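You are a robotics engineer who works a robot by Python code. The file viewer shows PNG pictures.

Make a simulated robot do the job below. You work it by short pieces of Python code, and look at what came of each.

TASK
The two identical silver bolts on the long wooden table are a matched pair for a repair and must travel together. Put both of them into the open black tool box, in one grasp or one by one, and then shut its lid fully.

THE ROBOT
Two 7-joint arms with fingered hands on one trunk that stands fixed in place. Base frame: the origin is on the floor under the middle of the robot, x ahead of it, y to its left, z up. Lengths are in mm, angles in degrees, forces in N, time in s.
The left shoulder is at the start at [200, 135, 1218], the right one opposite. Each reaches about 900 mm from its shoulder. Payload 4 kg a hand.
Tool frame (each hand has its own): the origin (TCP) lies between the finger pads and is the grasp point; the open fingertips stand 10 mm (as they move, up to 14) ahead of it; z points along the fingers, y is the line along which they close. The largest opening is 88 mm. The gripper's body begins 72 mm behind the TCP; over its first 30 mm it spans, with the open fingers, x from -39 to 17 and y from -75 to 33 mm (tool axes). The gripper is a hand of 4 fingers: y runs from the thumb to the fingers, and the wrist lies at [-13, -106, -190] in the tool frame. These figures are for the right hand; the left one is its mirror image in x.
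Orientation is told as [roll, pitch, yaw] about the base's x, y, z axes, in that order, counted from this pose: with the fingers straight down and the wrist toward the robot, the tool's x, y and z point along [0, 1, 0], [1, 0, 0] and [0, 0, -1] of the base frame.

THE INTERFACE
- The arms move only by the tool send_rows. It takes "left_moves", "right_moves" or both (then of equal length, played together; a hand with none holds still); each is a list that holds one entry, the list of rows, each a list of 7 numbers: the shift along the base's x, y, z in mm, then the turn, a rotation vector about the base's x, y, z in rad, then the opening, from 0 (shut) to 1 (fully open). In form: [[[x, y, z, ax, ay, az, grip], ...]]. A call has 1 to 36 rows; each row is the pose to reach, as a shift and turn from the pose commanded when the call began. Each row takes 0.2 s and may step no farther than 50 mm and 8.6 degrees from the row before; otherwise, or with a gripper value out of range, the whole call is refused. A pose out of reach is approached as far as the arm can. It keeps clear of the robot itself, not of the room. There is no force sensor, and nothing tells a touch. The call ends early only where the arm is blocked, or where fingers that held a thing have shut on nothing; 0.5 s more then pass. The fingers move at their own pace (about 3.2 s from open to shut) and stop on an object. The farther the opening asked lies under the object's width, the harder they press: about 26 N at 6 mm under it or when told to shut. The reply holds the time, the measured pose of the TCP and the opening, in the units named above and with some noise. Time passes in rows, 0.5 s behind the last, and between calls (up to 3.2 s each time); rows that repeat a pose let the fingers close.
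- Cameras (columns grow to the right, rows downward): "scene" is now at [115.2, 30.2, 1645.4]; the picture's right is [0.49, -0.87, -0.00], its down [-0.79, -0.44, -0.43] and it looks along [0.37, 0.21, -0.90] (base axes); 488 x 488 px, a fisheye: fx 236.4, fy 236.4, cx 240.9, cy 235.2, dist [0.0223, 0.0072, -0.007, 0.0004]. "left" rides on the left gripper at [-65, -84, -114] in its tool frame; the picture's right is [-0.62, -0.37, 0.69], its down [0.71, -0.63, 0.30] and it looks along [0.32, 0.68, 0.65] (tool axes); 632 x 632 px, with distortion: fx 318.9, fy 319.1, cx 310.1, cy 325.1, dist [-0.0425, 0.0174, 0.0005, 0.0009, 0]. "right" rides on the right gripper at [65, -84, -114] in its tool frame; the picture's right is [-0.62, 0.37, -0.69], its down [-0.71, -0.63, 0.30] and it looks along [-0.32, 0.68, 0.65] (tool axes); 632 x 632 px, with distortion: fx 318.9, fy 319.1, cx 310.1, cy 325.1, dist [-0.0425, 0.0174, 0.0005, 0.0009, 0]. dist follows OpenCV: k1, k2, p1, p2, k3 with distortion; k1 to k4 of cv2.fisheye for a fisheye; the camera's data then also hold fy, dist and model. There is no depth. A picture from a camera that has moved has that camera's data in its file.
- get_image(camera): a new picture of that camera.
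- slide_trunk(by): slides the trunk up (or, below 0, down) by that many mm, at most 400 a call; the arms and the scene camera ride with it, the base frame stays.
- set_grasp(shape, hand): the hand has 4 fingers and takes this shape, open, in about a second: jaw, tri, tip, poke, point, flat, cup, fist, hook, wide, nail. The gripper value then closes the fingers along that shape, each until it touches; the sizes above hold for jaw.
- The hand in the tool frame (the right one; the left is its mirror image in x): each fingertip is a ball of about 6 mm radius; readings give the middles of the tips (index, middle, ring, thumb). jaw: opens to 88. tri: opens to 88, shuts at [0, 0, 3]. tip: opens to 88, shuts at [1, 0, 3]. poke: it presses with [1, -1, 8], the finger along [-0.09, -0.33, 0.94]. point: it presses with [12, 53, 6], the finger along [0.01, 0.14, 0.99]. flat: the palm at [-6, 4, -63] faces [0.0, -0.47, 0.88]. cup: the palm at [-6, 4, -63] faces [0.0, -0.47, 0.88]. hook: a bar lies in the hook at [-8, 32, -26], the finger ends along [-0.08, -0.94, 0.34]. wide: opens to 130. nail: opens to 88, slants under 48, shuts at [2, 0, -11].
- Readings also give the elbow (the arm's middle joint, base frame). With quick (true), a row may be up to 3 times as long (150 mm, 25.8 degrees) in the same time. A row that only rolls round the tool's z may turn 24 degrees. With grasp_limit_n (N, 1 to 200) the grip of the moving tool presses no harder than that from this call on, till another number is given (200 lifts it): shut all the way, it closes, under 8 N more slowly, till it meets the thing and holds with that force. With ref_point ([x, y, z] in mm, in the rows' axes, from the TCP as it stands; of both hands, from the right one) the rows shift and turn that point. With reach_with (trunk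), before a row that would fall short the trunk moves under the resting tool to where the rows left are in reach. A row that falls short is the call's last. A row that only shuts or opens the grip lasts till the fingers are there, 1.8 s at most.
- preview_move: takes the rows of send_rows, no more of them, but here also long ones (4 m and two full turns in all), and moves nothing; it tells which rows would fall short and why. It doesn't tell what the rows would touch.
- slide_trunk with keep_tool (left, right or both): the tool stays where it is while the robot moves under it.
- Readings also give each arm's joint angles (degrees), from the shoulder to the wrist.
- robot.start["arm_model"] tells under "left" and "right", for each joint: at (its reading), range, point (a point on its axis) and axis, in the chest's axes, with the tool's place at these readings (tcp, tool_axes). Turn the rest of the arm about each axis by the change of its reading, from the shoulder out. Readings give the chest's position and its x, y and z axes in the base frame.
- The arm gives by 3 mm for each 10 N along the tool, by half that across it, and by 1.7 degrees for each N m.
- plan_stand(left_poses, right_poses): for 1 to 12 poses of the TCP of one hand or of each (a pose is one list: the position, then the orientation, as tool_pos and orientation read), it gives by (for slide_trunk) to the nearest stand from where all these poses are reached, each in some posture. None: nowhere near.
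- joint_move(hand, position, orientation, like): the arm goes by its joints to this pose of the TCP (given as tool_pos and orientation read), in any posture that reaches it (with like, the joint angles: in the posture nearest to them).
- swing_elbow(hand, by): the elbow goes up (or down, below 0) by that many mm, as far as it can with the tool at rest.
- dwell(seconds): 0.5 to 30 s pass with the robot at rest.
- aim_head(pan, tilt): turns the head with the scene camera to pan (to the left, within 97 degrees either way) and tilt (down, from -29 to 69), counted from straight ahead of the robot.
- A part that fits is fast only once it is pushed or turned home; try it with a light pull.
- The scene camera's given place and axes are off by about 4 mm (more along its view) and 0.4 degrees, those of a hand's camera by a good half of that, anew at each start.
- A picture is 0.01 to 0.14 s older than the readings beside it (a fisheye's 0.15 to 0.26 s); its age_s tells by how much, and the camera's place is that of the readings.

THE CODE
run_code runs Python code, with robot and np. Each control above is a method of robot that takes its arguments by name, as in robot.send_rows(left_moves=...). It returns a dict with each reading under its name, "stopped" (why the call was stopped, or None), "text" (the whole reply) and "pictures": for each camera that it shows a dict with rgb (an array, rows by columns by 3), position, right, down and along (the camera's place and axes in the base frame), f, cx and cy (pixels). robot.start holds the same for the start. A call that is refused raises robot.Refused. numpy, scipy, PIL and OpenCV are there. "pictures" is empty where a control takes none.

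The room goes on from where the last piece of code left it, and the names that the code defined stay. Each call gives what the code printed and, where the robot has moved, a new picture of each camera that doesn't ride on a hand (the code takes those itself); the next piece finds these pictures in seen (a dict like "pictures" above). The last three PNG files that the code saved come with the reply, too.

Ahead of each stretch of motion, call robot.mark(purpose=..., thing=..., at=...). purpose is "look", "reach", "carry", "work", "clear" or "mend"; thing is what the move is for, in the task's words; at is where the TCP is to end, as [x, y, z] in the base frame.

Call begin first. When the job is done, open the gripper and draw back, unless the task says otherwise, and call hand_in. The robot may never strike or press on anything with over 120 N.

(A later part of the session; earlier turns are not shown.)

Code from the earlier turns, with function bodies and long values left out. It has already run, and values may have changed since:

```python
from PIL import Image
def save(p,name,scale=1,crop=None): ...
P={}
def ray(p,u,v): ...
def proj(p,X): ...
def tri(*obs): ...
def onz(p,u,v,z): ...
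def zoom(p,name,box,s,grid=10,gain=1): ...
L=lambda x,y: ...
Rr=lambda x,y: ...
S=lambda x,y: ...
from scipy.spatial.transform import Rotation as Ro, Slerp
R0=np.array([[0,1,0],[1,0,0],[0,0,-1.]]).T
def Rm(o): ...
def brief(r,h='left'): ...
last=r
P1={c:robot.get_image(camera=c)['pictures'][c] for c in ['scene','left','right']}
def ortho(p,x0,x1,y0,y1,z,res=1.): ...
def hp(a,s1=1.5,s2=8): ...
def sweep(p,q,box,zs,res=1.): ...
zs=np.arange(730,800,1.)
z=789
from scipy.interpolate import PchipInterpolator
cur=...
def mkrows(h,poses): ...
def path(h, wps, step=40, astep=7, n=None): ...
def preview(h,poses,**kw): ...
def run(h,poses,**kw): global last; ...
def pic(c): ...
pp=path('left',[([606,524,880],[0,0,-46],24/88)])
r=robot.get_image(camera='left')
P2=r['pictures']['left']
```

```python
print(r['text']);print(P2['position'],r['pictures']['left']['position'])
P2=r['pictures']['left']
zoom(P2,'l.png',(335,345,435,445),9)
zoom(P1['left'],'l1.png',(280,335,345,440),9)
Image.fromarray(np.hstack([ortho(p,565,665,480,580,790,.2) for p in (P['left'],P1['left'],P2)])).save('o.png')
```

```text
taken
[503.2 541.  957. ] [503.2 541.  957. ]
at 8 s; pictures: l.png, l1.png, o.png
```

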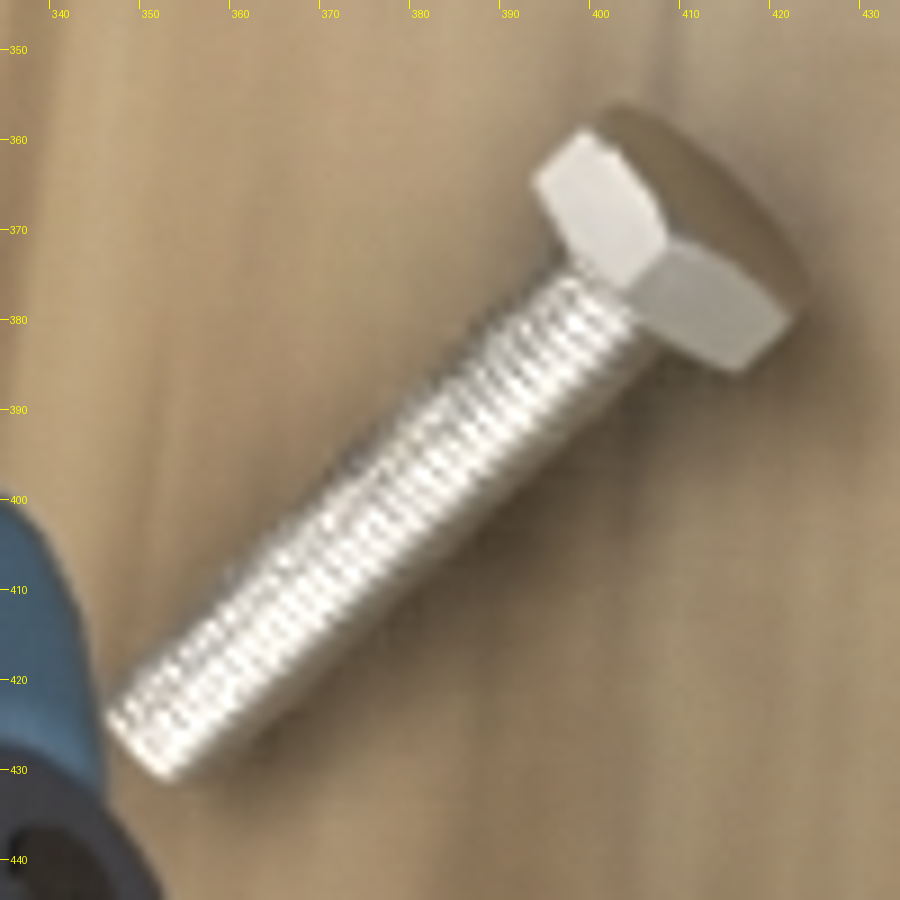

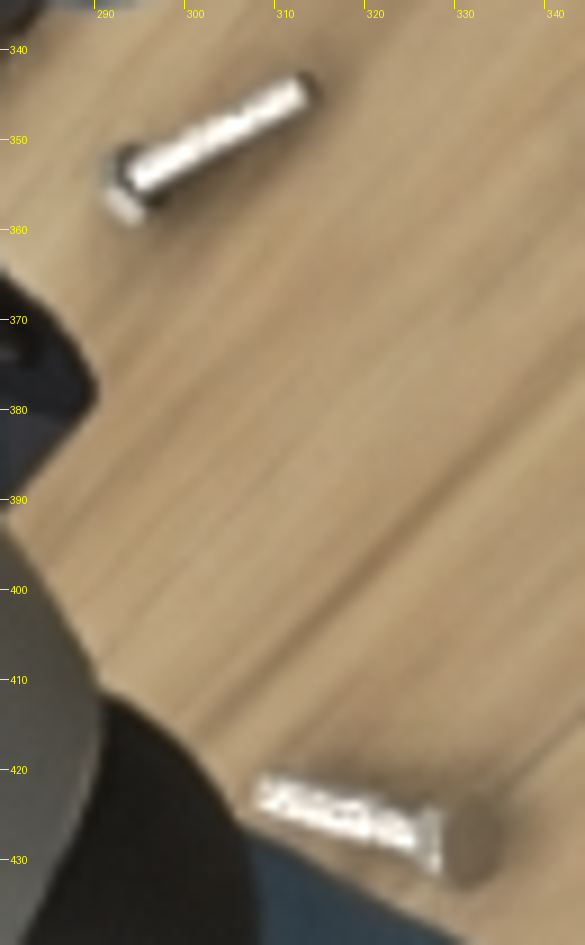

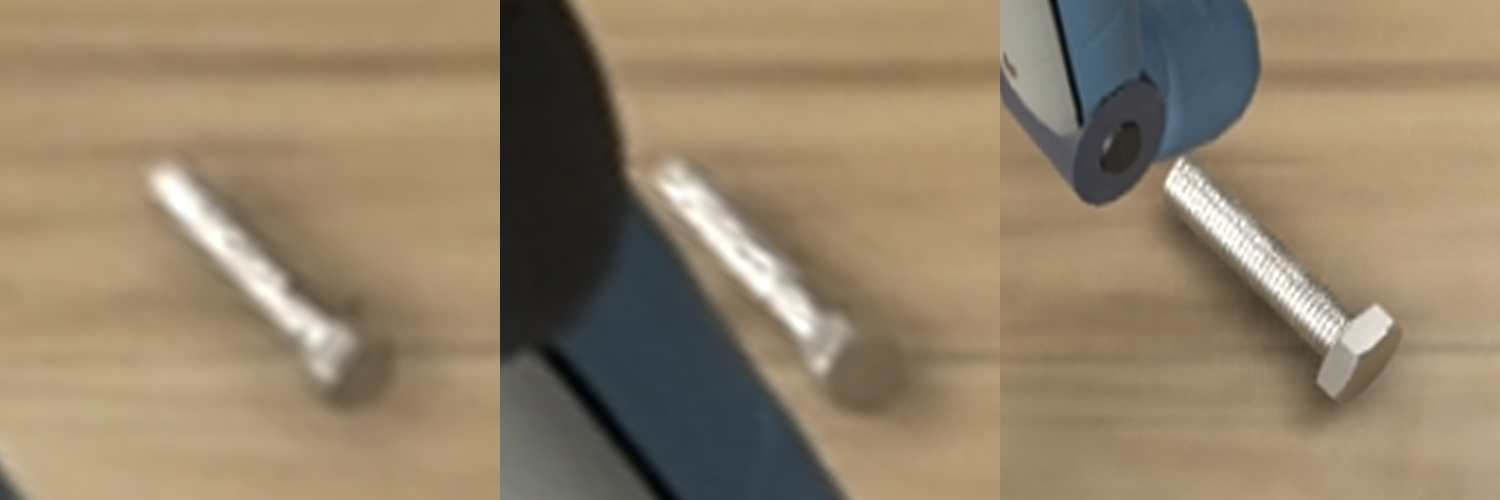

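```python
cur['left'][0]=np.array([607.6,526.7,843.4])
robot.mark(purpose='reach',thing='the nearer silver bolt',at=[608.6,523.3,778])
r=run('left',path('left',[([608.6,523.3,782],[0,0,-45.5],24/88)],step=20))
P3=pic('left');zoom(P3,'l.png',(230,280,420,490),5,20)
```

```text
t 9.4 stopped None | [606.3, 521.3, 782.4] [-0.2, 0.2, -45.8] open 24.5 tips [[-1.7, 18.4, -11.5], [7.1, -2.3, -39.6], [21.1, -5.9, -47.5], [-1.0, -19.0, -10.8]] q [-99.0, -69.8, -128.6, 75.8, -13.7, 53.7, -91.0] elbow [284.3, 471.5, 1113.5] chest [200.3, -0.0, 1007.5]
at 9 s; pictures: scene, l.png
```

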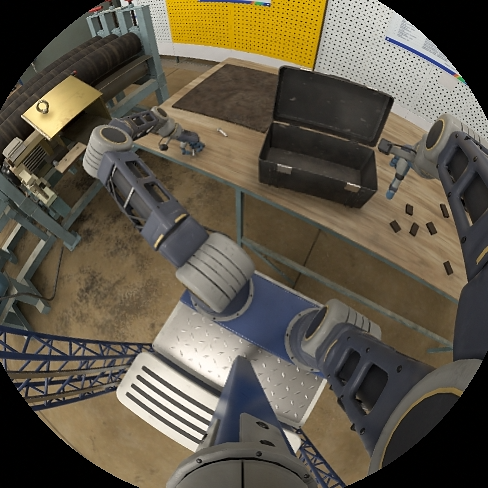

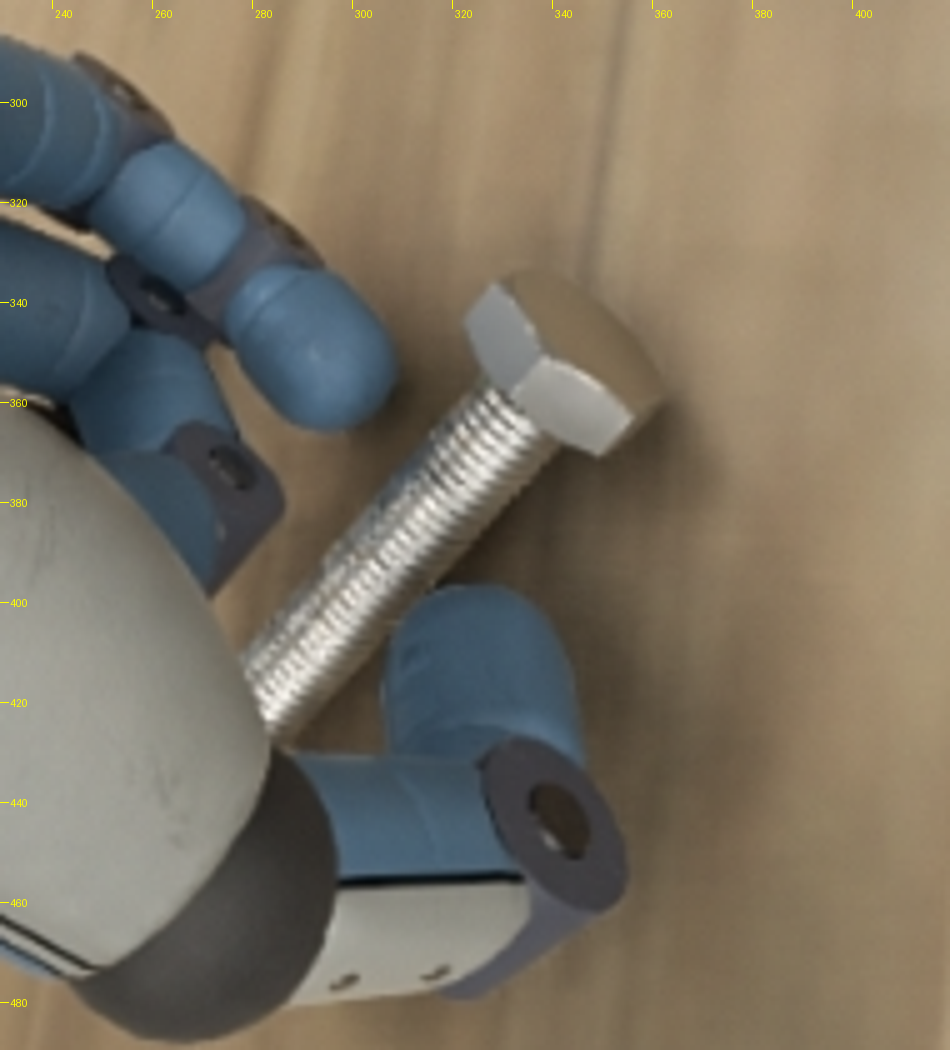

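```python
a=lambda x,y:(P2,335+x/9-.5,345+y/9-.5)
b=lambda x,y:(P3,230+x/5-.5,280+y/5-.5)
for u,v in [((533,180),(465,322)),((585,128),(498,283)),((668,245),(543,357)),((738,372),(599,457)),((793,319),(634,418)),((620,292),(511,392))]:
    print(tri(a(*u),b(*v)))
print(sweep(P2,P3,(550,600,420,490),np.arange(770,800,.5),.5))
def tips(r,h='left'):
    R=Rm(r[h+'_orientation']).as_matrix()@R0
    return np.array(r[h+'_tool_pos'])+np.array(r[h+'_fingertips'])@R.T
T=tips(last);print(T,(proj(P3,T)+.5-[230,280])*5)
Image.fromarray(np.hstack([ortho(p,565,665,480,580,790,.2) for p in (P2,P3)])).save('o.png')
```

```text
(array([601.6, 505.9, 794.5]), [0.1, 0.1])
(array([598.1, 502.5, 794.8]), [0.0, 0.0])
(array([591.3, 509.7, 795.1]), [0.2, 0.2])
(array([589.9, 516.4, 787.5]), [0.1, 0.1])
(array([586.3, 513. , 788. ]), [0.1, 0.1])
(array([594.2, 512.8, 795.2]), [0.2, 0.2])
(np.float64(781.0), np.float64(0.888))
[[617.97 506.92 793.84]
 [609.98 527.9  821.98]
 [617.55 540.24 829.85]
 [592.39 534.22 793.27]] [[345.15 338.54]
 [112.85 501.52]
 [-58.49 635.35]
 [503.13 655.08]]
at 9 s; pictures: o.png
```

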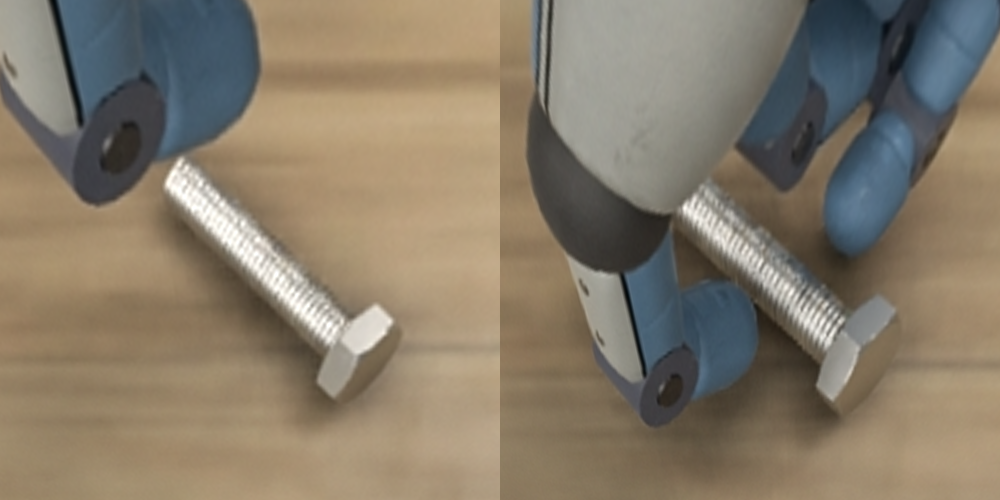

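```python
p,o,g=cur['left']
r=run('left',[(p+[2.5,0.4,-4.5],o,g),(p+[3,0.5,-8],o,g)])
P4=pic('left');zoom(P4,'l.png',(230,280,420,490),5,20);print(cur['left'][0])
```

```text
t 10.3 stopped None | [608.7, 523.0, 776.0] [-0.2, 0.2, -45.8] open 24.4 tips [[-1.7, 18.4, -11.5], [7.1, -2.3, -39.6], [21.1, -5.9, -47.5], [-1.0, -19.0, -10.8]] q [-99.6, -70.9, -128.8, 74.7, -14.1, 53.6, -91.2] elbow [286.2, 471.0, 1104.2] chest [200.9, 1.6, 1008.2]
[611.6 523.8 774. ]
at 10 s; pictures: scene, l.png
```

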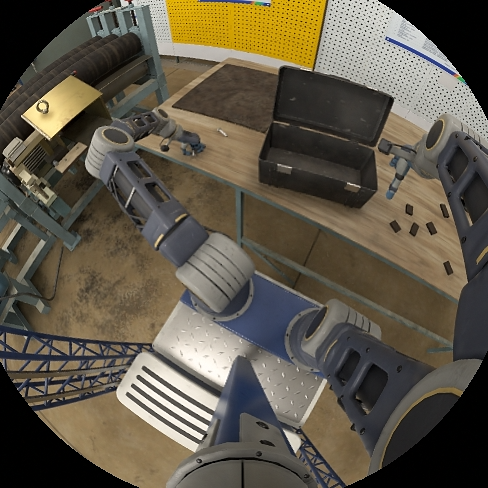

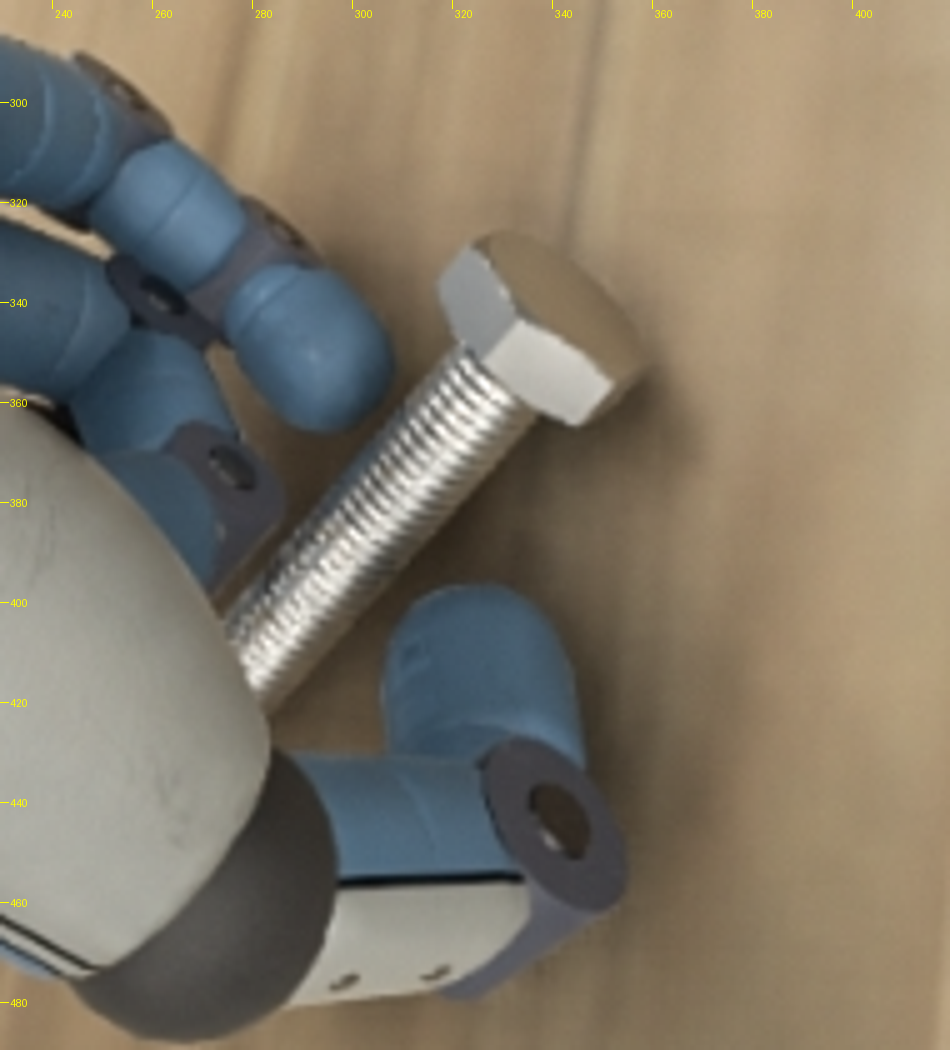

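```python
p,o,g=cur['left']
r=run('left',[(p,o,0)],grasp_limit_n=5)
P5=pic('left');zoom(P5,'l.png',(230,280,420,490),5,20)
```

```text
t 12.0 stopped None | [608.5, 523.3, 775.8] [-0.2, 0.2, -45.8] open 5.7 tips [[-3.9, 7.0, -11.4], [7.2, -3.2, -43.6], [20.9, -5.8, -50.0], [-2.6, -11.1, -12.3]] q [-99.6, -70.9, -128.8, 74.7, -14.1, 53.6, -91.2] elbow [284.5, 473.2, 1104.8] chest [200.9, 1.6, 1008.1]
at 12 s; pictures: scene, l.png
```

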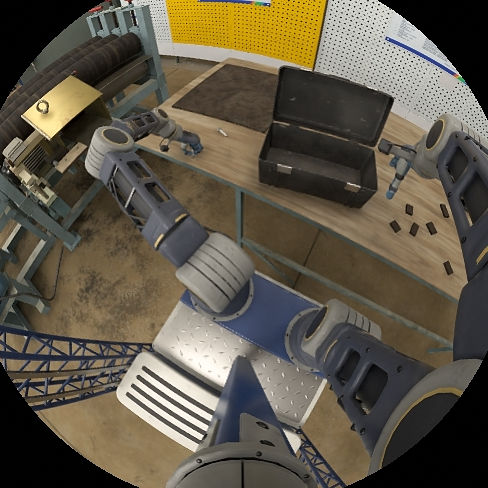

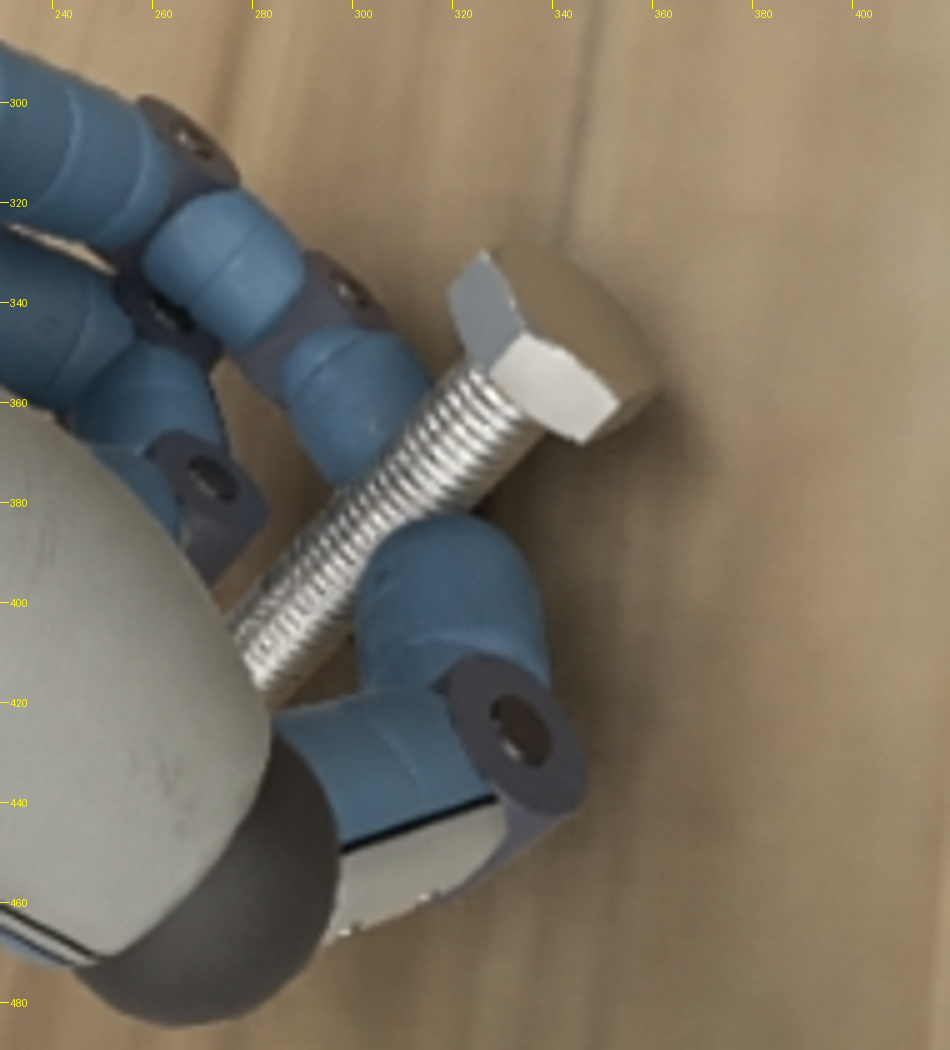

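```python
p,o,g=cur['left']
robot.mark(purpose='carry',thing='the nearer silver bolt',at=[609,523,816])
r=run('left',[(p+[0,0,z],o,0) for z in (6,14,22,30,40)])
P6=pic('left');zoom(P6,'l.png',(230,280,420,490),5,20)
PS=pic('scene');zoom(PS,'s.png',(245,55,405,220),6,10,1.6)
```

```text
t 13.5 stopped None | [610.1, 522.3, 814.1] [-0.2, 0.2, -45.8] open 5.7 tips [[-3.9, 7.0, -11.4], [6.9, -3.1, -46.6], [20.8, -5.4, -53.0], [-2.6, -11.1, -12.3]] q [-99.2, -66.4, -128.3, 75.4, -11.5, 56.1, -90.3] elbow [284.2, 467.3, 1128.8] chest [200.3, 1.4, 1005.7]
at 14 s; pictures: scene, l.png, s.png
```

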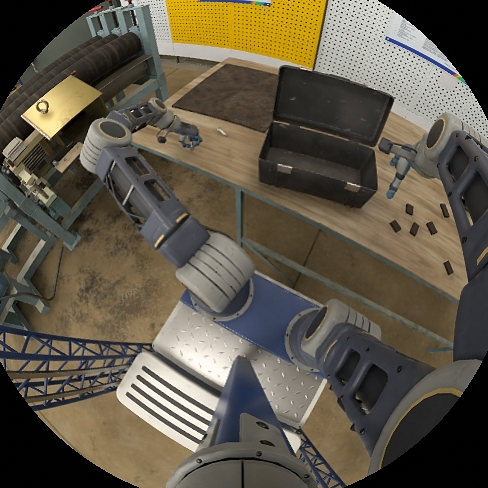

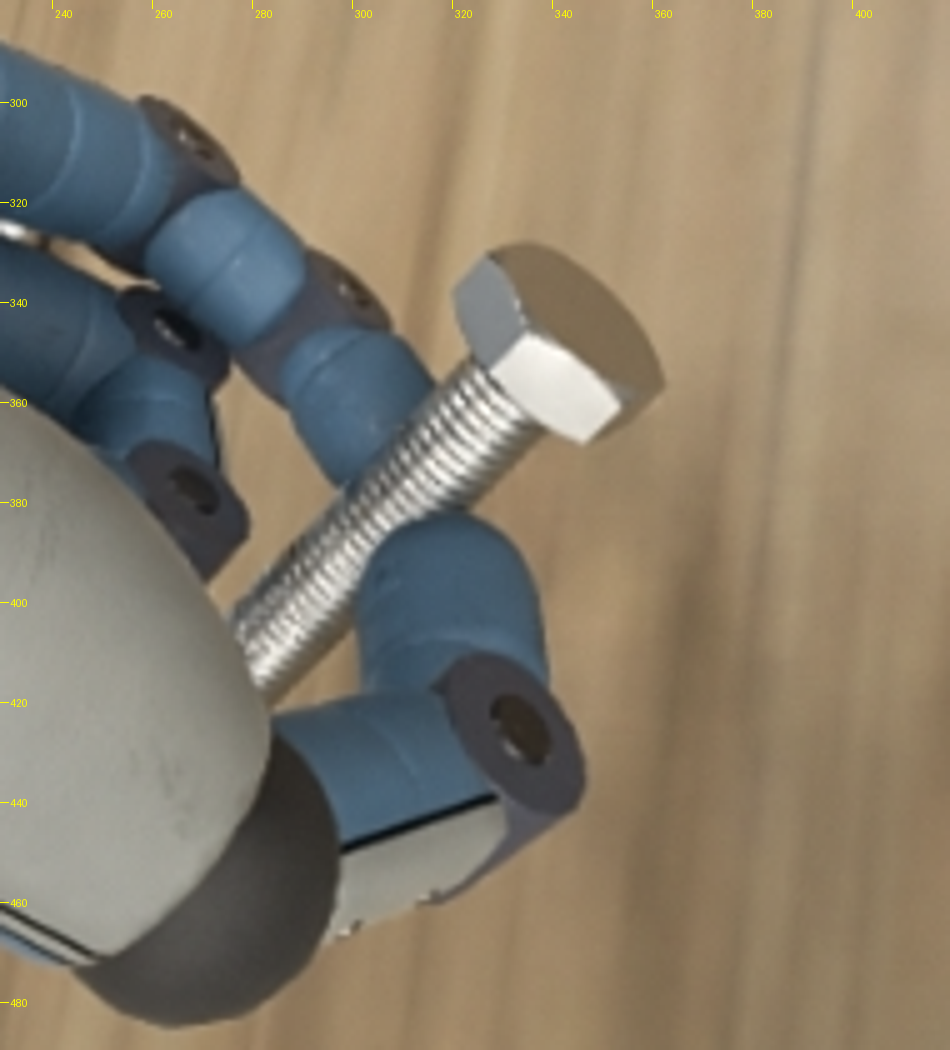

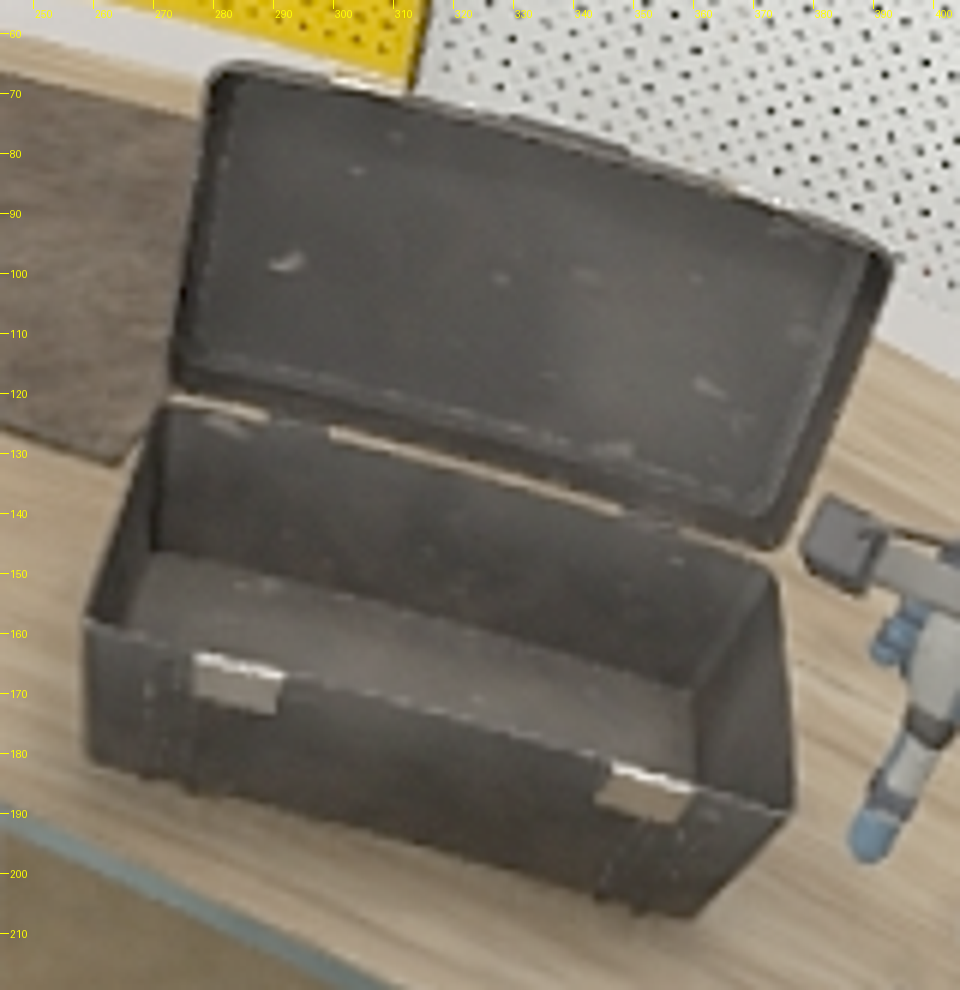

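```python
S=lambda x,y:(PS,245+x/6-.5,55+y/6-.5)
for n,xy in dict(FL=(84,620),BL=(162,405),BR=(775,570),FR=(793,808)).items(): print(n,onz(*S(*xy),900))
print(onz(P1['left'],620/1.5,420/1.5,900),onz(P1['left'],488/1.5,357/1.5,900),onz(P1['right'],386/1.5,505/1.5,900),onz(P1['right'],441/1.5,364/1.5,900))
th=np.radians(13.5);U=np.array([np.cos(th),np.sin(th),0]);V=np.array([-np.sin(th),np.cos(th),0]);C=np.array([737,70,0.])
B=lambda u,v,z:C+u*U+v*V+np.array([0,0,z])
iB=lambda X:np.array([(X-C)@U,(X-C)@V,X[2]]).round(1)
pp=path('left',[([630,470,915],[0,0,-50],0),(B(0,220,965),[0,0,-66],0),(B(15,20,950),[0,0,-76.5],0),(B(17,-15,900),[0,0,-76.5],0),(B(17,-15,850),[0,0,-76.5],0)],step=34)
preview('left',pp);print(np.array([iB(p[0]) for p in pp]))
```

```text
FL [593.3 234.7 900. ]
BL [782.2 276.3 900. ]
BR [ 872.2 -100.5  900. ]
FR [ 685.  -142.6  900. ]
[595.9 240.8 900. ] [788.3 284.8 900. ] [ 688.1 -145.1  900. ] [879.4 -98.9 900. ]
20 left hand would fall short: row 14, 15, 16, 17, 18, 19, 20 (row 14: joint 1 at its end (1 is at the shoulder); short by 6.0 mm and 0.0 degrees; another posture of the arm reaches the last pose; with reach_with the robot looks for a place from which the rows are in reach)
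left fingertips at the last pose, as now bent (base frame): [[753.0, 51.0, 862.0], [762.0, 63.0, 898.0], [775.0, 68.0, 904.0], [751.0, 69.0, 863.0]]
[[-15.4 465.9 829. ]
 [-14.1 453.3 861.4]
 [-12.5 436.  892.3]
 [-10.8 415.9 913.7]
 [ -9.1 391.4 927.3]
 [ -7.4 361.  939.6]
 [ -5.7 326.6 950. ]
 [ -3.9 290.1 958.1]
 [ -2.  253.5 963.3]
 [  0.1 218.6 965. ]
 [  2.5 183.4 964.6]
 [  5.4 146.2 963.4]
 [  8.3 109.1 961.3]
 [ 11.1  73.9 958.3]
 [ 13.5  42.3 954.2]
 [ 15.2  16.1 948.6]
 [ 16.6  -8.5 921.6]
 [ 17.  -15.  888.2]
 [ 17.  -15.  861.6]
 [ 17.  -15.  850. ]]
at 14 s; pictures: scene
```

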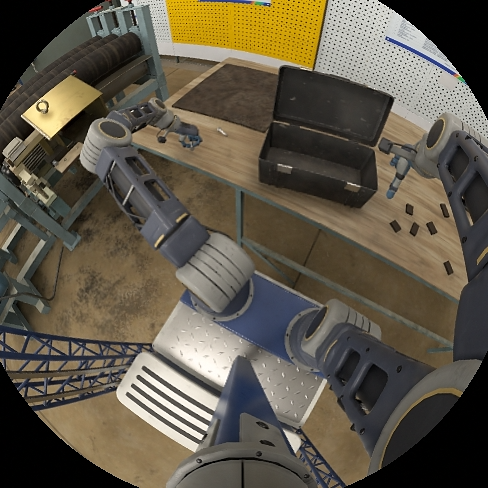

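```python
from PIL import ImageDraw
AM=robot.start['arm_model']
def fk(h,q,chest=np.array([200.3,0,1007.])):
    m=AM[h];R=np.eye(3);t=np.zeros(3);pts=[]
    for i in range(7):
        p=np.array(m['point'][i]);a=np.array(m['axis'][i]);pts.append(R@p+t+chest)
        Ri=Ro.from_rotvec(a/np.linalg.norm(a)*np.radians(q[i]-m['at'][i])).as_matrix()
        t=t+R@(p-Ri@p);R=R@Ri
    return R@np.array(m['tcp'])+t+chest,R@np.array(m['tool_axes']).T,np.array(pts)
print(fk('left',last['left_joint angles']))
ax=np.array([0,.6025,.798]);Wr=np.array([13,-106,-190.])
def ring(c,r):
    e2=np.cross(ax,[1,0,0]);return [c+r*(np.cos(t)*np.array([1,0,0])+np.sin(t)*e2) for t in np.linspace(0,2*np.pi,24,endpoint=False)]
cr,cd,ca=np.array([-.62,-.37,.69]),np.array([.71,-.63,.3]),np.array([.32,.68,.65])
CAM=np.array([np.array([-65,-84,-114])+a*cr+b*cd+c*ca for a in (-13,0,13) for b in (-13,0,13) for c in (0,-13,-26)])
FL=np.array(ring(Wr+85*ax,36)+ring(Wr+70*ax,38)+ring(Wr+50*ax,40)+ring(Wr+25*ax,44)+ring(Wr,48))
def overlay(p,name,box,s,sets):
    im=Image.fromarray((255*(p['rgb']/255.)**(1/1.4)).astype(np.uint8)).crop(box);im=im.resize((im.width*s,im.height*s),Image.BICUBIC);d=ImageDraw.Draw(im)
    for X,c in sets:
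        for x,y in (proj(p,X)+.5-box[:2])*s: d.ellipse([x-1.5,y-1.5,x+1.5,y+1.5],fill=c)
    im.save(name)
def T(h,X,r):
    X=X*([1,1,1] if h=='left' else [-1,1,1]);return X@(Rm(r[h+'_orientation']).as_matrix()@R0).T+r[h+'_tool_pos']
overlay(PS,'a.png',(100,80,220,170),8,[(T('left',CAM,last),'red'),(T('left',FL,last),'lime')])
overlay(PS,'b.png',(368,100,488,210),8,[(T('right',CAM,last),'red'),(T('right',FL,last),'lime')])
overlay(P['scene'],'c.png',(120,35,240,160),8,[(T('left',CAM,robot.start),'red'),(T('left',FL,robot.start),'lime')])
```

```text
(array([608.41, 522.45, 817.09]), array([[ 0.72,  0.7 , -0.  ],
       [ 0.7 , -0.72,  0.  ],
       [ 0.  , -0.  , -1.  ]]), array([[ 199.5 ,  134.9 ,  857.5 ],
       [ 199.29,  134.88, 1007.5 ],
       [ 215.12,  232.64, 1050.72],
       [ 282.13,  465.3 , 1130.75],
       [ 364.19,  531.72, 1104.61],
       [ 543.57,  606.38, 1007.22],
       [ 572.97,  576.43,  951.25]]))
at 14 s; pictures: a.png, b.png, c.png
```

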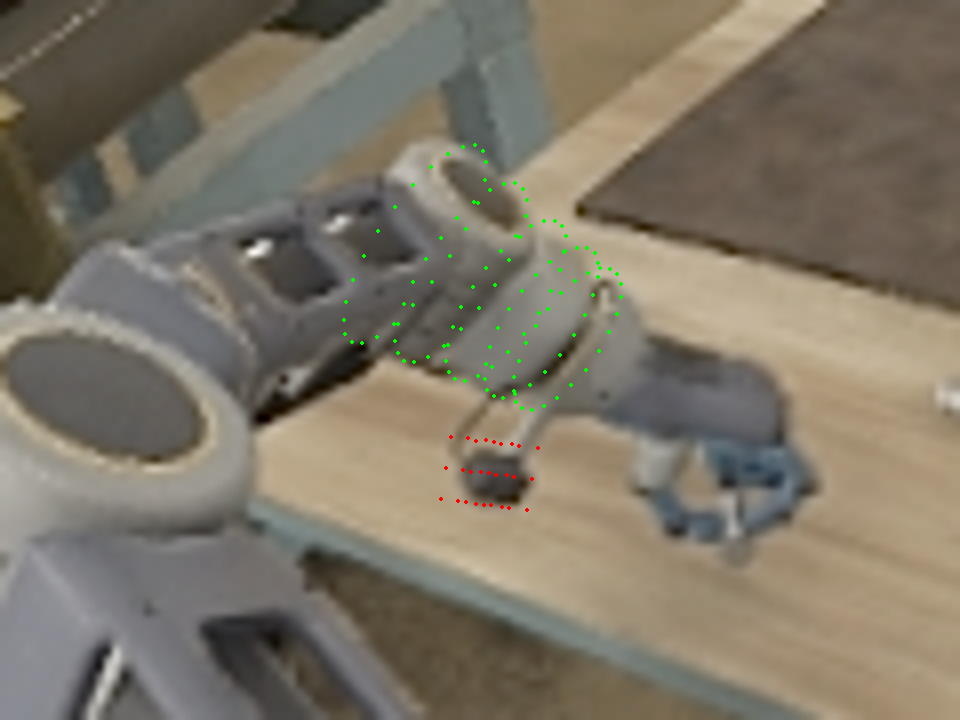

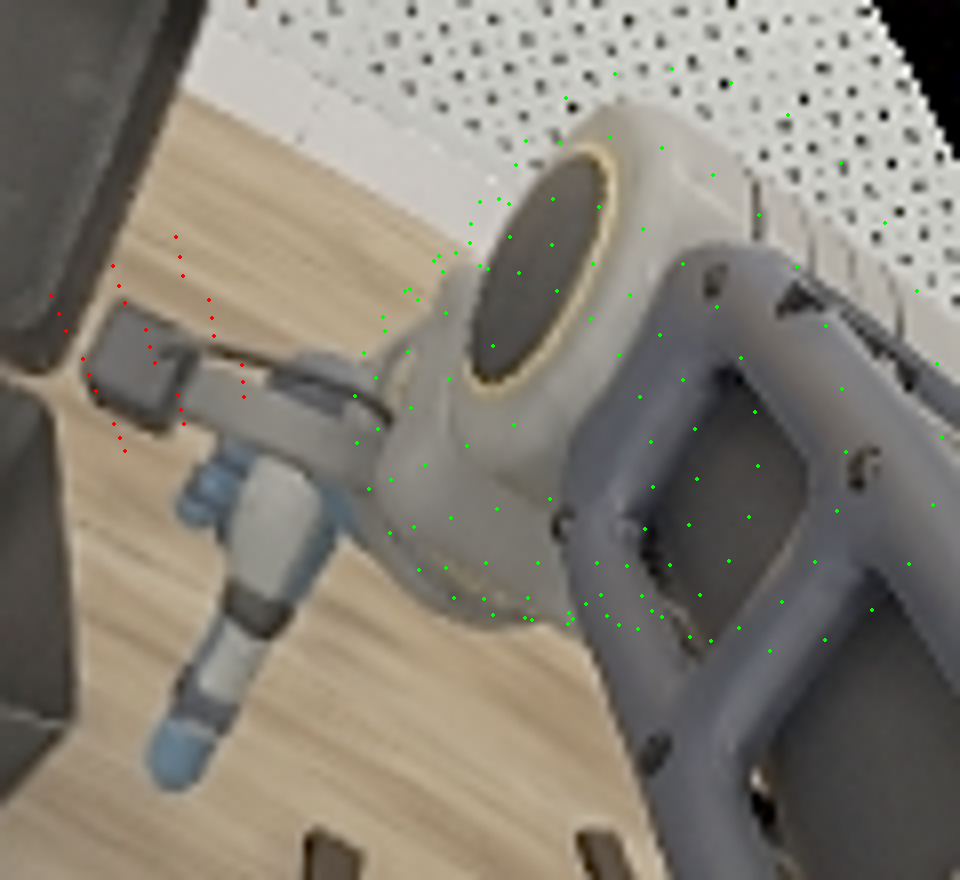

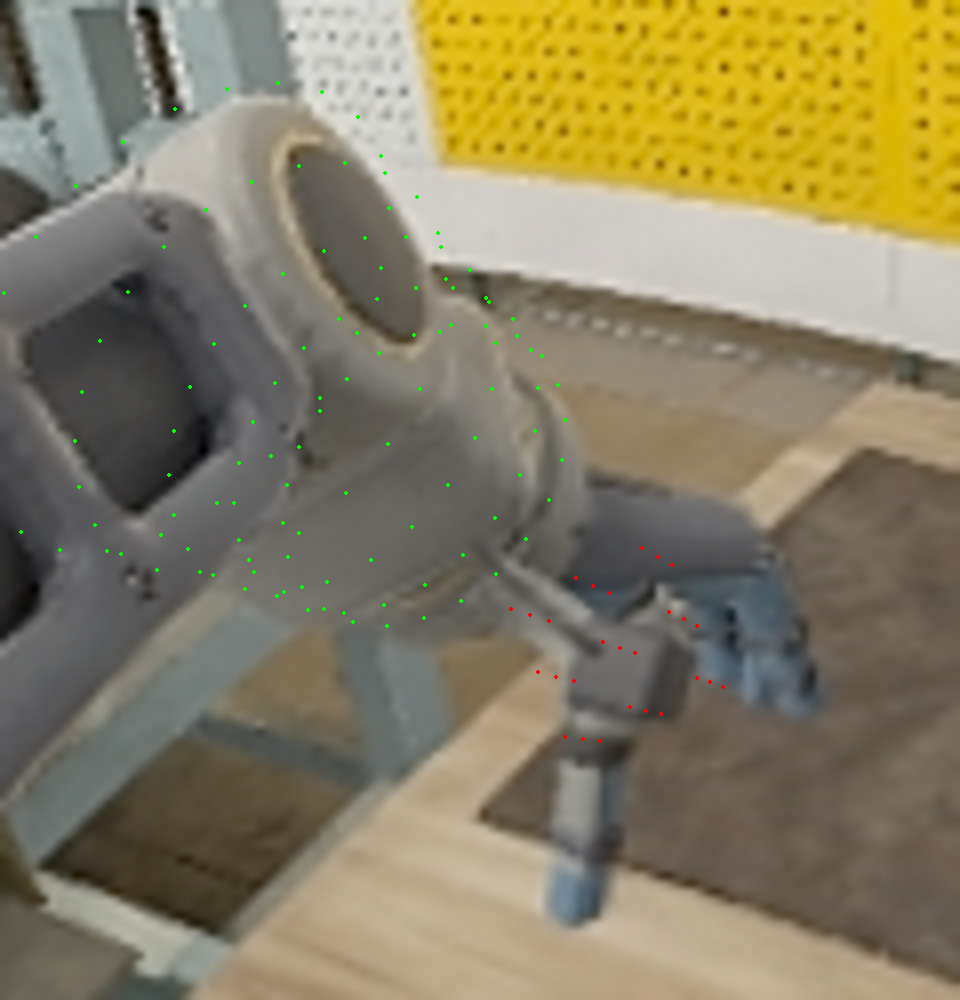

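```python
HB=np.array([[x,y,z] for x in (-20,10,39) for y,z in [(-75,-100),(-70,-75),(-52,-55),(-48,-25),(33,-100),(45,-75),(52,-50),(46,-30),(25,-25)]],float)
HAND=np.vstack([CAM,FL,np.array(ring(Wr+100*ax,34)),HB])
def toB(X): return np.stack([(X-C)@U,(X-C)@V,X[:,2]],1)
def dbox(Q,lo,hi): return np.linalg.norm(np.maximum(np.maximum(np.array(lo)-Q,Q-np.array(hi)),0),axis=1)
def clear(p,r,M=HAND):
    Q=toB(M@(r.as_matrix()@R0).T+p)
    m=np.minimum(94-abs(Q[:,0]),195-abs(Q[:,1]));hz=Q[:,2]-902
    d=np.where(hz<0,m,np.where(m>0,np.hypot(m,hz),hz))
    a=np.radians(103);dl=-( (Q[:,0]-105)*np.sin(a)+(Q[:,2]-903)*np.cos(a))
    return min(d.min(),dl.min())
nn=np.array([np.sin(np.radians(56)),-np.cos(np.radians(56)),0])
def margin(p,r): return 354-((r.as_matrix()@R0)@Wr+p-[200,135,0])@nn
print([round(margin(p,r)) for p,r,g in pp])
res=[]
for yaw in range(-90,31,10):
  for ty in (0,8,15):
    for tx in (0,10,20):
      r=Rm([0,0,yaw])*Ro.from_euler('x',-ty,degrees=True)*Ro.from_euler('y',tx,degrees=True)
      best=max((min(clear(B(u,v,781),r),margin(B(u,v,781),r)*3),u,v) for u in range(-20,51,5) for v in range(30,160,5))
      res.append((round(best[0],1),yaw,ty,tx,best[1],best[2]))
for ty in (0,8,15):
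  for tx in (0,10,20): print(ty,tx,[(x[1],float(x[0]),x[4],x[5]) for x in res if x[2]==ty and x[3]==tx])
```

```text
[327, 316, 302, 285, 264, 238, 209, 178, 147, 116, 87, 55, 24, -7, -34, -57, -76, -81, -81, -81]
0 0 [(-90, -18.4, -20, 85), (-80, -1.8, -15, 75), (-70, 5.6, 10, 80), (-60, 6.4, 25, 80), (-50, 0.9, 25, 95), (-40, -4.8, 30, 85), (-30, -8.9, 30, 105), (-20, -11.2, 35, 85), (-10, -9.6, 35, 85), (0, -4.4, 30, 120), (10, 4.0, 30, 135), (20, 9.2, 25, 130), (30, 7.7, 20, 125)]
0 10 [(-90, -10.7, -20, 115), (-80, 1.7, -10, 110), (-70, 6.1, 5, 115), (-60, 7.9, 10, 110), (-50, 8.4, 15, 105), (-40, 4.0, 15, 100), (-30, 3.5, 10, 120), (-20, 3.8, 10, 120), (-10, 5.3, 10, 125), (0, 7.5, 10, 120), (10, 13.6, 10, 115), (20, 18.9, 5, 130), (30, 15.6, 0, 125)]
0 20 [(-90, 4.4, -20, 145), (-80, 7.2, -20, 140), (-70, 8.4, -10, 140), (-60, 8.1, -10, 135), (-50, 7.4, -10, 130), (-40, 8.3, -5, 130), (-30, 8.7, 0, 130), (-20, 9.8, -5, 125), (-10, 12.2, -5, 130), (0, 15.8, -10, 125), (10, 20.0, -15, 125), (20, 23.6, -20, 125), (30, 13.3, -20, 125)]
8 0 [(-90, -29.8, -20, 105), (-80, -7.0, -20, 90), (-70, 4.0, -15, 80), (-60, 6.3, 0, 70), (-50, 7.8, 15, 70), (-40, 3.0, 15, 65), (-30, -2.0, 20, 55), (-20, -3.0, 20, 40), (-10, -3.8, 25, 65), (0, 0.8, 25, 85), (10, 6.0, 25, 105), (20, 8.5, 25, 125), (30, 5.3, 25, 120)]
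8 10 [(-90, -7.4, -20, 145), (-80, 1.1, -20, 130), (-70, 3.8, -20, 115), (-60, 9.0, -15, 105), (-50, 10.7, -5, 100), (-40, 10.3, 0, 90), (-30, 6.0, 0, 90), (-20, 5.3, 5, 85), (-10, 7.0, 5, 70), (0, 10.9, 5, 100), (10, 16.9, 5, 100), (20, 20.0, 5, 85), (30, 18.3, 5, 105)]
8 20 [(-90, -47.5, -20, 155), (-80, -19.4, -20, 155), (-70, -2.2, -20, 150), (-60, 1.8, -20, 140), (-50, 6.0, -20, 130), (-40, 12.0, -20, 120), (-30, 14.8, -20, 115), (-20, 16.3, -15, 110), (-10, 17.4, -15, 105), (0, 20.0, -15, 105), (10, 24.7, -15, 100), (20, 27.9, -15, 100), (30, 23.4, -10, 105)]
15 0 [(-90, -37.6, -20, 130), (-80, -19.8, -20, 110), (-70, -5.7, -20, 85), (-60, 7.0, -15, 70), (-50, 8.7, -5, 60), (-40, 6.5, 5, 60), (-30, 2.9, 10, 40), (-20, 2.4, 10, 70), (-10, 2.4, 15, 80), (0, 3.2, 20, 55), (10, 6.6, 20, 40), (20, 6.7, 25, 105), (30, 6.0, 30, 105)]
15 10 [(-90, -43.0, -20, 155), (-80, -20.5, -20, 145), (-70, -8.3, -20, 125), (-60, 0.2, -20, 110), (-50, 9.8, -20, 95), (-40, 11.8, -10, 85), (-30, 11.6, -5, 85), (-20, 10.4, -5, 80), (-10, 9.4, -5, 75), (0, 13.5, 0, 80), (10, 16.3, 0, 90), (20, 16.1, 10, 85), (30, 13.4, 10, 105)]
15 20 [(-90, -110.7, -20, 155), (-80, -74.2, -20, 155), (-70, -35.4, -20, 155), (-60, -11.4, -20, 150), (-50, -3.6, -20, 135), (-40, 3.9, -20, 120), (-30, 8.0, -20, 105), (-20, 15.2, -20, 95), (-10, 21.9, -20, 85), (0, 23.0, -20, 75), (10, 26.7, -15, 80), (20, 27.0, -10, 80), (30, 22.4, -5, 85)]
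at 14 s; pictures: none, as the robot has not moved
```

```python
RP=Rm([0,0,18])*Ro.from_euler('x',-7,degrees=True)*Ro.from_euler('y',15,degrees=True)
print(RP.as_euler('xyz',degrees=True))
for v in range(50,150,10): print(v,[(u,round(clear(B(u,v,784),RP)),round(margin(B(u,v,784),RP))) for u in (-20,-15,-10,-5,0,5)])
pp=path('left',[([630,470,915],[0,0,-34],0),(B(-10,250,960),[-3,6,-2],0),(B(-11,110,945),RP,0),(B(-11,80,890),RP,0),(B(-11,80,784),RP,0)],step=34)
preview('left',pp);print(np.array([[*iB(p[0]),clear(p[0],p[1]),margin(p[0],p[1])] for p in pp]))
```

```text
[-7.24 14.89 16.13]
50 [(-20, 15, -14), (-15, 18, -17), (-10, 23, -21), (-5, 26, -24), (0, 21, -27), (5, 16, -31)]
60 [(-20, 15, -7), (-15, 18, -10), (-10, 23, -13), (-5, 26, -17), (0, 21, -20), (5, 16, -23)]
70 [(-20, 15, 1), (-15, 18, -3), (-10, 23, -6), (-5, 26, -9), (0, 21, -13), (5, 16, -16)]
80 [(-20, 15, 8), (-15, 18, 5), (-10, 23, 1), (-5, 26, -2), (0, 21, -5), (5, 16, -9)]
90 [(-20, 15, 16), (-15, 18, 12), (-10, 23, 9), (-5, 26, 5), (0, 21, 2), (5, 16, -1)]
100 [(-20, 15, 23), (-15, 18, 20), (-10, 23, 16), (-5, 26, 13), (0, 21, 9), (5, 16, 6)]
110 [(-20, 15, 30), (-15, 18, 27), (-10, 23, 24), (-5, 23, 20), (0, 21, 17), (5, 16, 13)]
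120 [(-20, 14, 38), (-15, 14, 34), (-10, 14, 31), (-5, 14, 27), (0, 14, 24), (5, 14, 21)]
130 [(-20, 5, 45), (-15, 5, 42), (-10, 5, 38), (-5, 5, 35), (0, 5, 31), (5, 5, 28)]
140 [(-20, -5, 52), (-15, -5, 49), (-10, -5, 46), (-5, -5, 42), (0, -5, 39), (5, -5, 35)]
20 left hand would fall short: row 16, 17, 18, 19, 20 (row 16: joint 1 at its end (1 is at the shoulder); short by 10.0 mm and 0.0 degrees; another posture of the arm reaches the last pose; with reach_with the robot looks for a place from which the rows are in reach)
left fingertips at the last pose, as now bent (base frame): [[716.0, 144.0, 794.0], [711.0, 159.0, 830.0], [706.0, 173.0, 834.0], [699.0, 142.0, 799.0]]
[[ -15.2   466.4   828.4  -336.16  328.6 ]
 [ -13.7   454.7   859.3  -321.4   320.43]
 [ -12.3   438.5   888.9    11.94  308.85]
 [ -11.    419.6   910.7    33.73  295.05]
 [ -10.    397.2   924.6    46.87  276.54]
 [  -9.5   368.7   936.9    58.19  252.36]
 [  -9.5   336.1   947.3    66.02  224.54]
 [  -9.7   301.6   955.1    67.73  194.63]
 [  -9.9   267.3   959.4    69.48  164.19]
 [ -10.1   234.6   959.8    70.2   134.57]
 [ -10.3   199.1   958.3    70.23  103.46]
 [ -10.6   163.4   955.1    69.     72.38]
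 [ -10.9   131.6   950.4    66.48   44.23]
 [ -11.    107.6   943.9    68.     22.4 ]
 [ -11.     87.5   918.     62.      7.61]
 [ -11.     80.    884.5    42.23    2.06]
 [ -11.     80.    853.5    39.84    2.06]
 [ -11.     80.    821.1    31.33    2.06]
 [ -11.     80.    795.     27.92    2.06]
 [ -11.     80.    784.     21.89    2.06]]
at 14 s; pictures: scene
```

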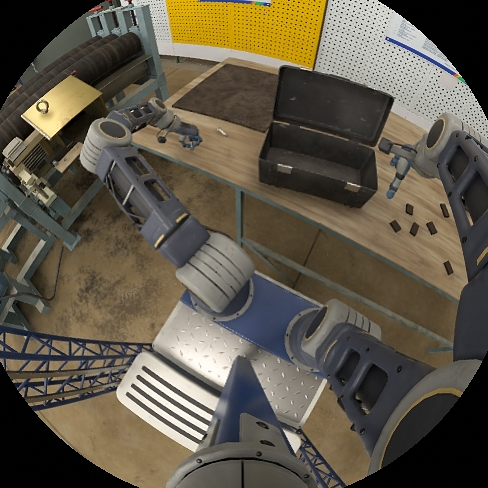

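```python
def RT(yaw,ty,tx): return Rm([0,0,yaw])*Ro.from_euler('x',-ty,degrees=True)*Ro.from_euler('y',tx,degrees=True)
def carry(u,v,R,z=784): return path('left',[([630,470,915],[0,0,-34],0),(B(-10,250,960),[-5,6,-2],0),(B(u,v+28,945),R,0),(B(u,v,890),R,0),(B(u,v,z),R,0)],step=34)
for yaw,ty,tx,u,vs in [(16,18,15,-4,(60,65,70,75)),(18,7,15,-8,(90,95,100)),(18,3,17,-11,(105,110,115,120))]:
    R=RT(yaw,ty,tx)
    for v in vs:
        pp=carry(u,v,R);t=robot.preview_move(left_moves=[mkrows('left',pp)])['text']
        print(yaw,ty,tx,u,v,round(clear(*pp[-1][:2])),round(margin(*pp[-1][:2])),t.split('\n')[0][:150])
```

```text
16 18 15 -4 60 24 13 every row is in reach
16 18 15 -4 65 24 17 every row is in reach
16 18 15 -4 70 24 20 every row is in reach
16 18 15 -4 75 24 24 every row is in reach
18 7 15 -8 90 25 7 left hand would fall short: row 19 (row 19: joint 1, 2 at its end (1 is at the shoulder); short by 12.0 mm and 0.0 degrees; another posture of the arm
18 7 15 -8 95 25 11 every row is in reach
18 7 15 -8 100 25 15 every row is in reach
18 3 17 -11 105 27 5 left hand would fall short: row 17, 18, 19 (row 17: joint 1, 2 at its end (1 is at the shoulder); short by 12.0 mm and 0.0 degrees; another posture of
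18 3 17 -11 110 27 8 every row is in reach
18 3 17 -11 115 27 12 every row is in reach
18 3 17 -11 120 23 16 every row is in reach
at 14 s; pictures: scene
```

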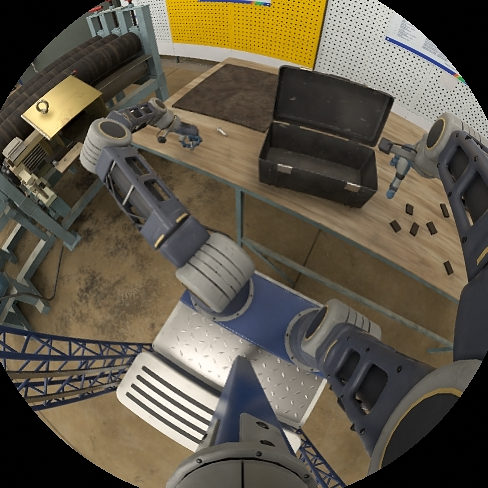

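```python
R1=RT(16,17,15)
pp=path('left',[([630,470,915],[0,0,-34],0),(B(-10,250,958),[-8,7,-2],0),(B(-4,98,940),R1,0),(B(-4,68,885),R1,0),(B(-4,68,835),R1,0)],step=32)
robot.mark(purpose='carry',thing='the nearer silver bolt',at=B(-4,68,786).tolist())
r=run('left',pp);print(B(-4,68,835))
P7=pic('left');zoom(P7,'l.png',(0,0,632,632),2,50,1.5)
PS2=pic('scene');zoom(PS2,'s.png',(205,55,365,220),6,10,1.6)
PR=pic('right');zoom(PR,'r.png',(0,0,320,400),3,20,1.6)
```

```text
t 17.7 stopped None | [716.0, 133.7, 835.4] [-17.8, 14.2, 11.3] open 5.7 tips [[-3.9, 7.0, -11.4], [6.9, -3.1, -46.6], [20.8, -5.4, -53.0], [-2.6, -11.1, -12.3]] q [-123.6, -67.7, -104.1, 111.2, -91.2, 46.3, 78.0] elbow [415.8, 394.0, 1136.6] chest [201.5, -0.5, 1007.4]
[717.24 135.19 835.  ]
at 18 s; pictures: scene, l.png, s.png, r.png
```

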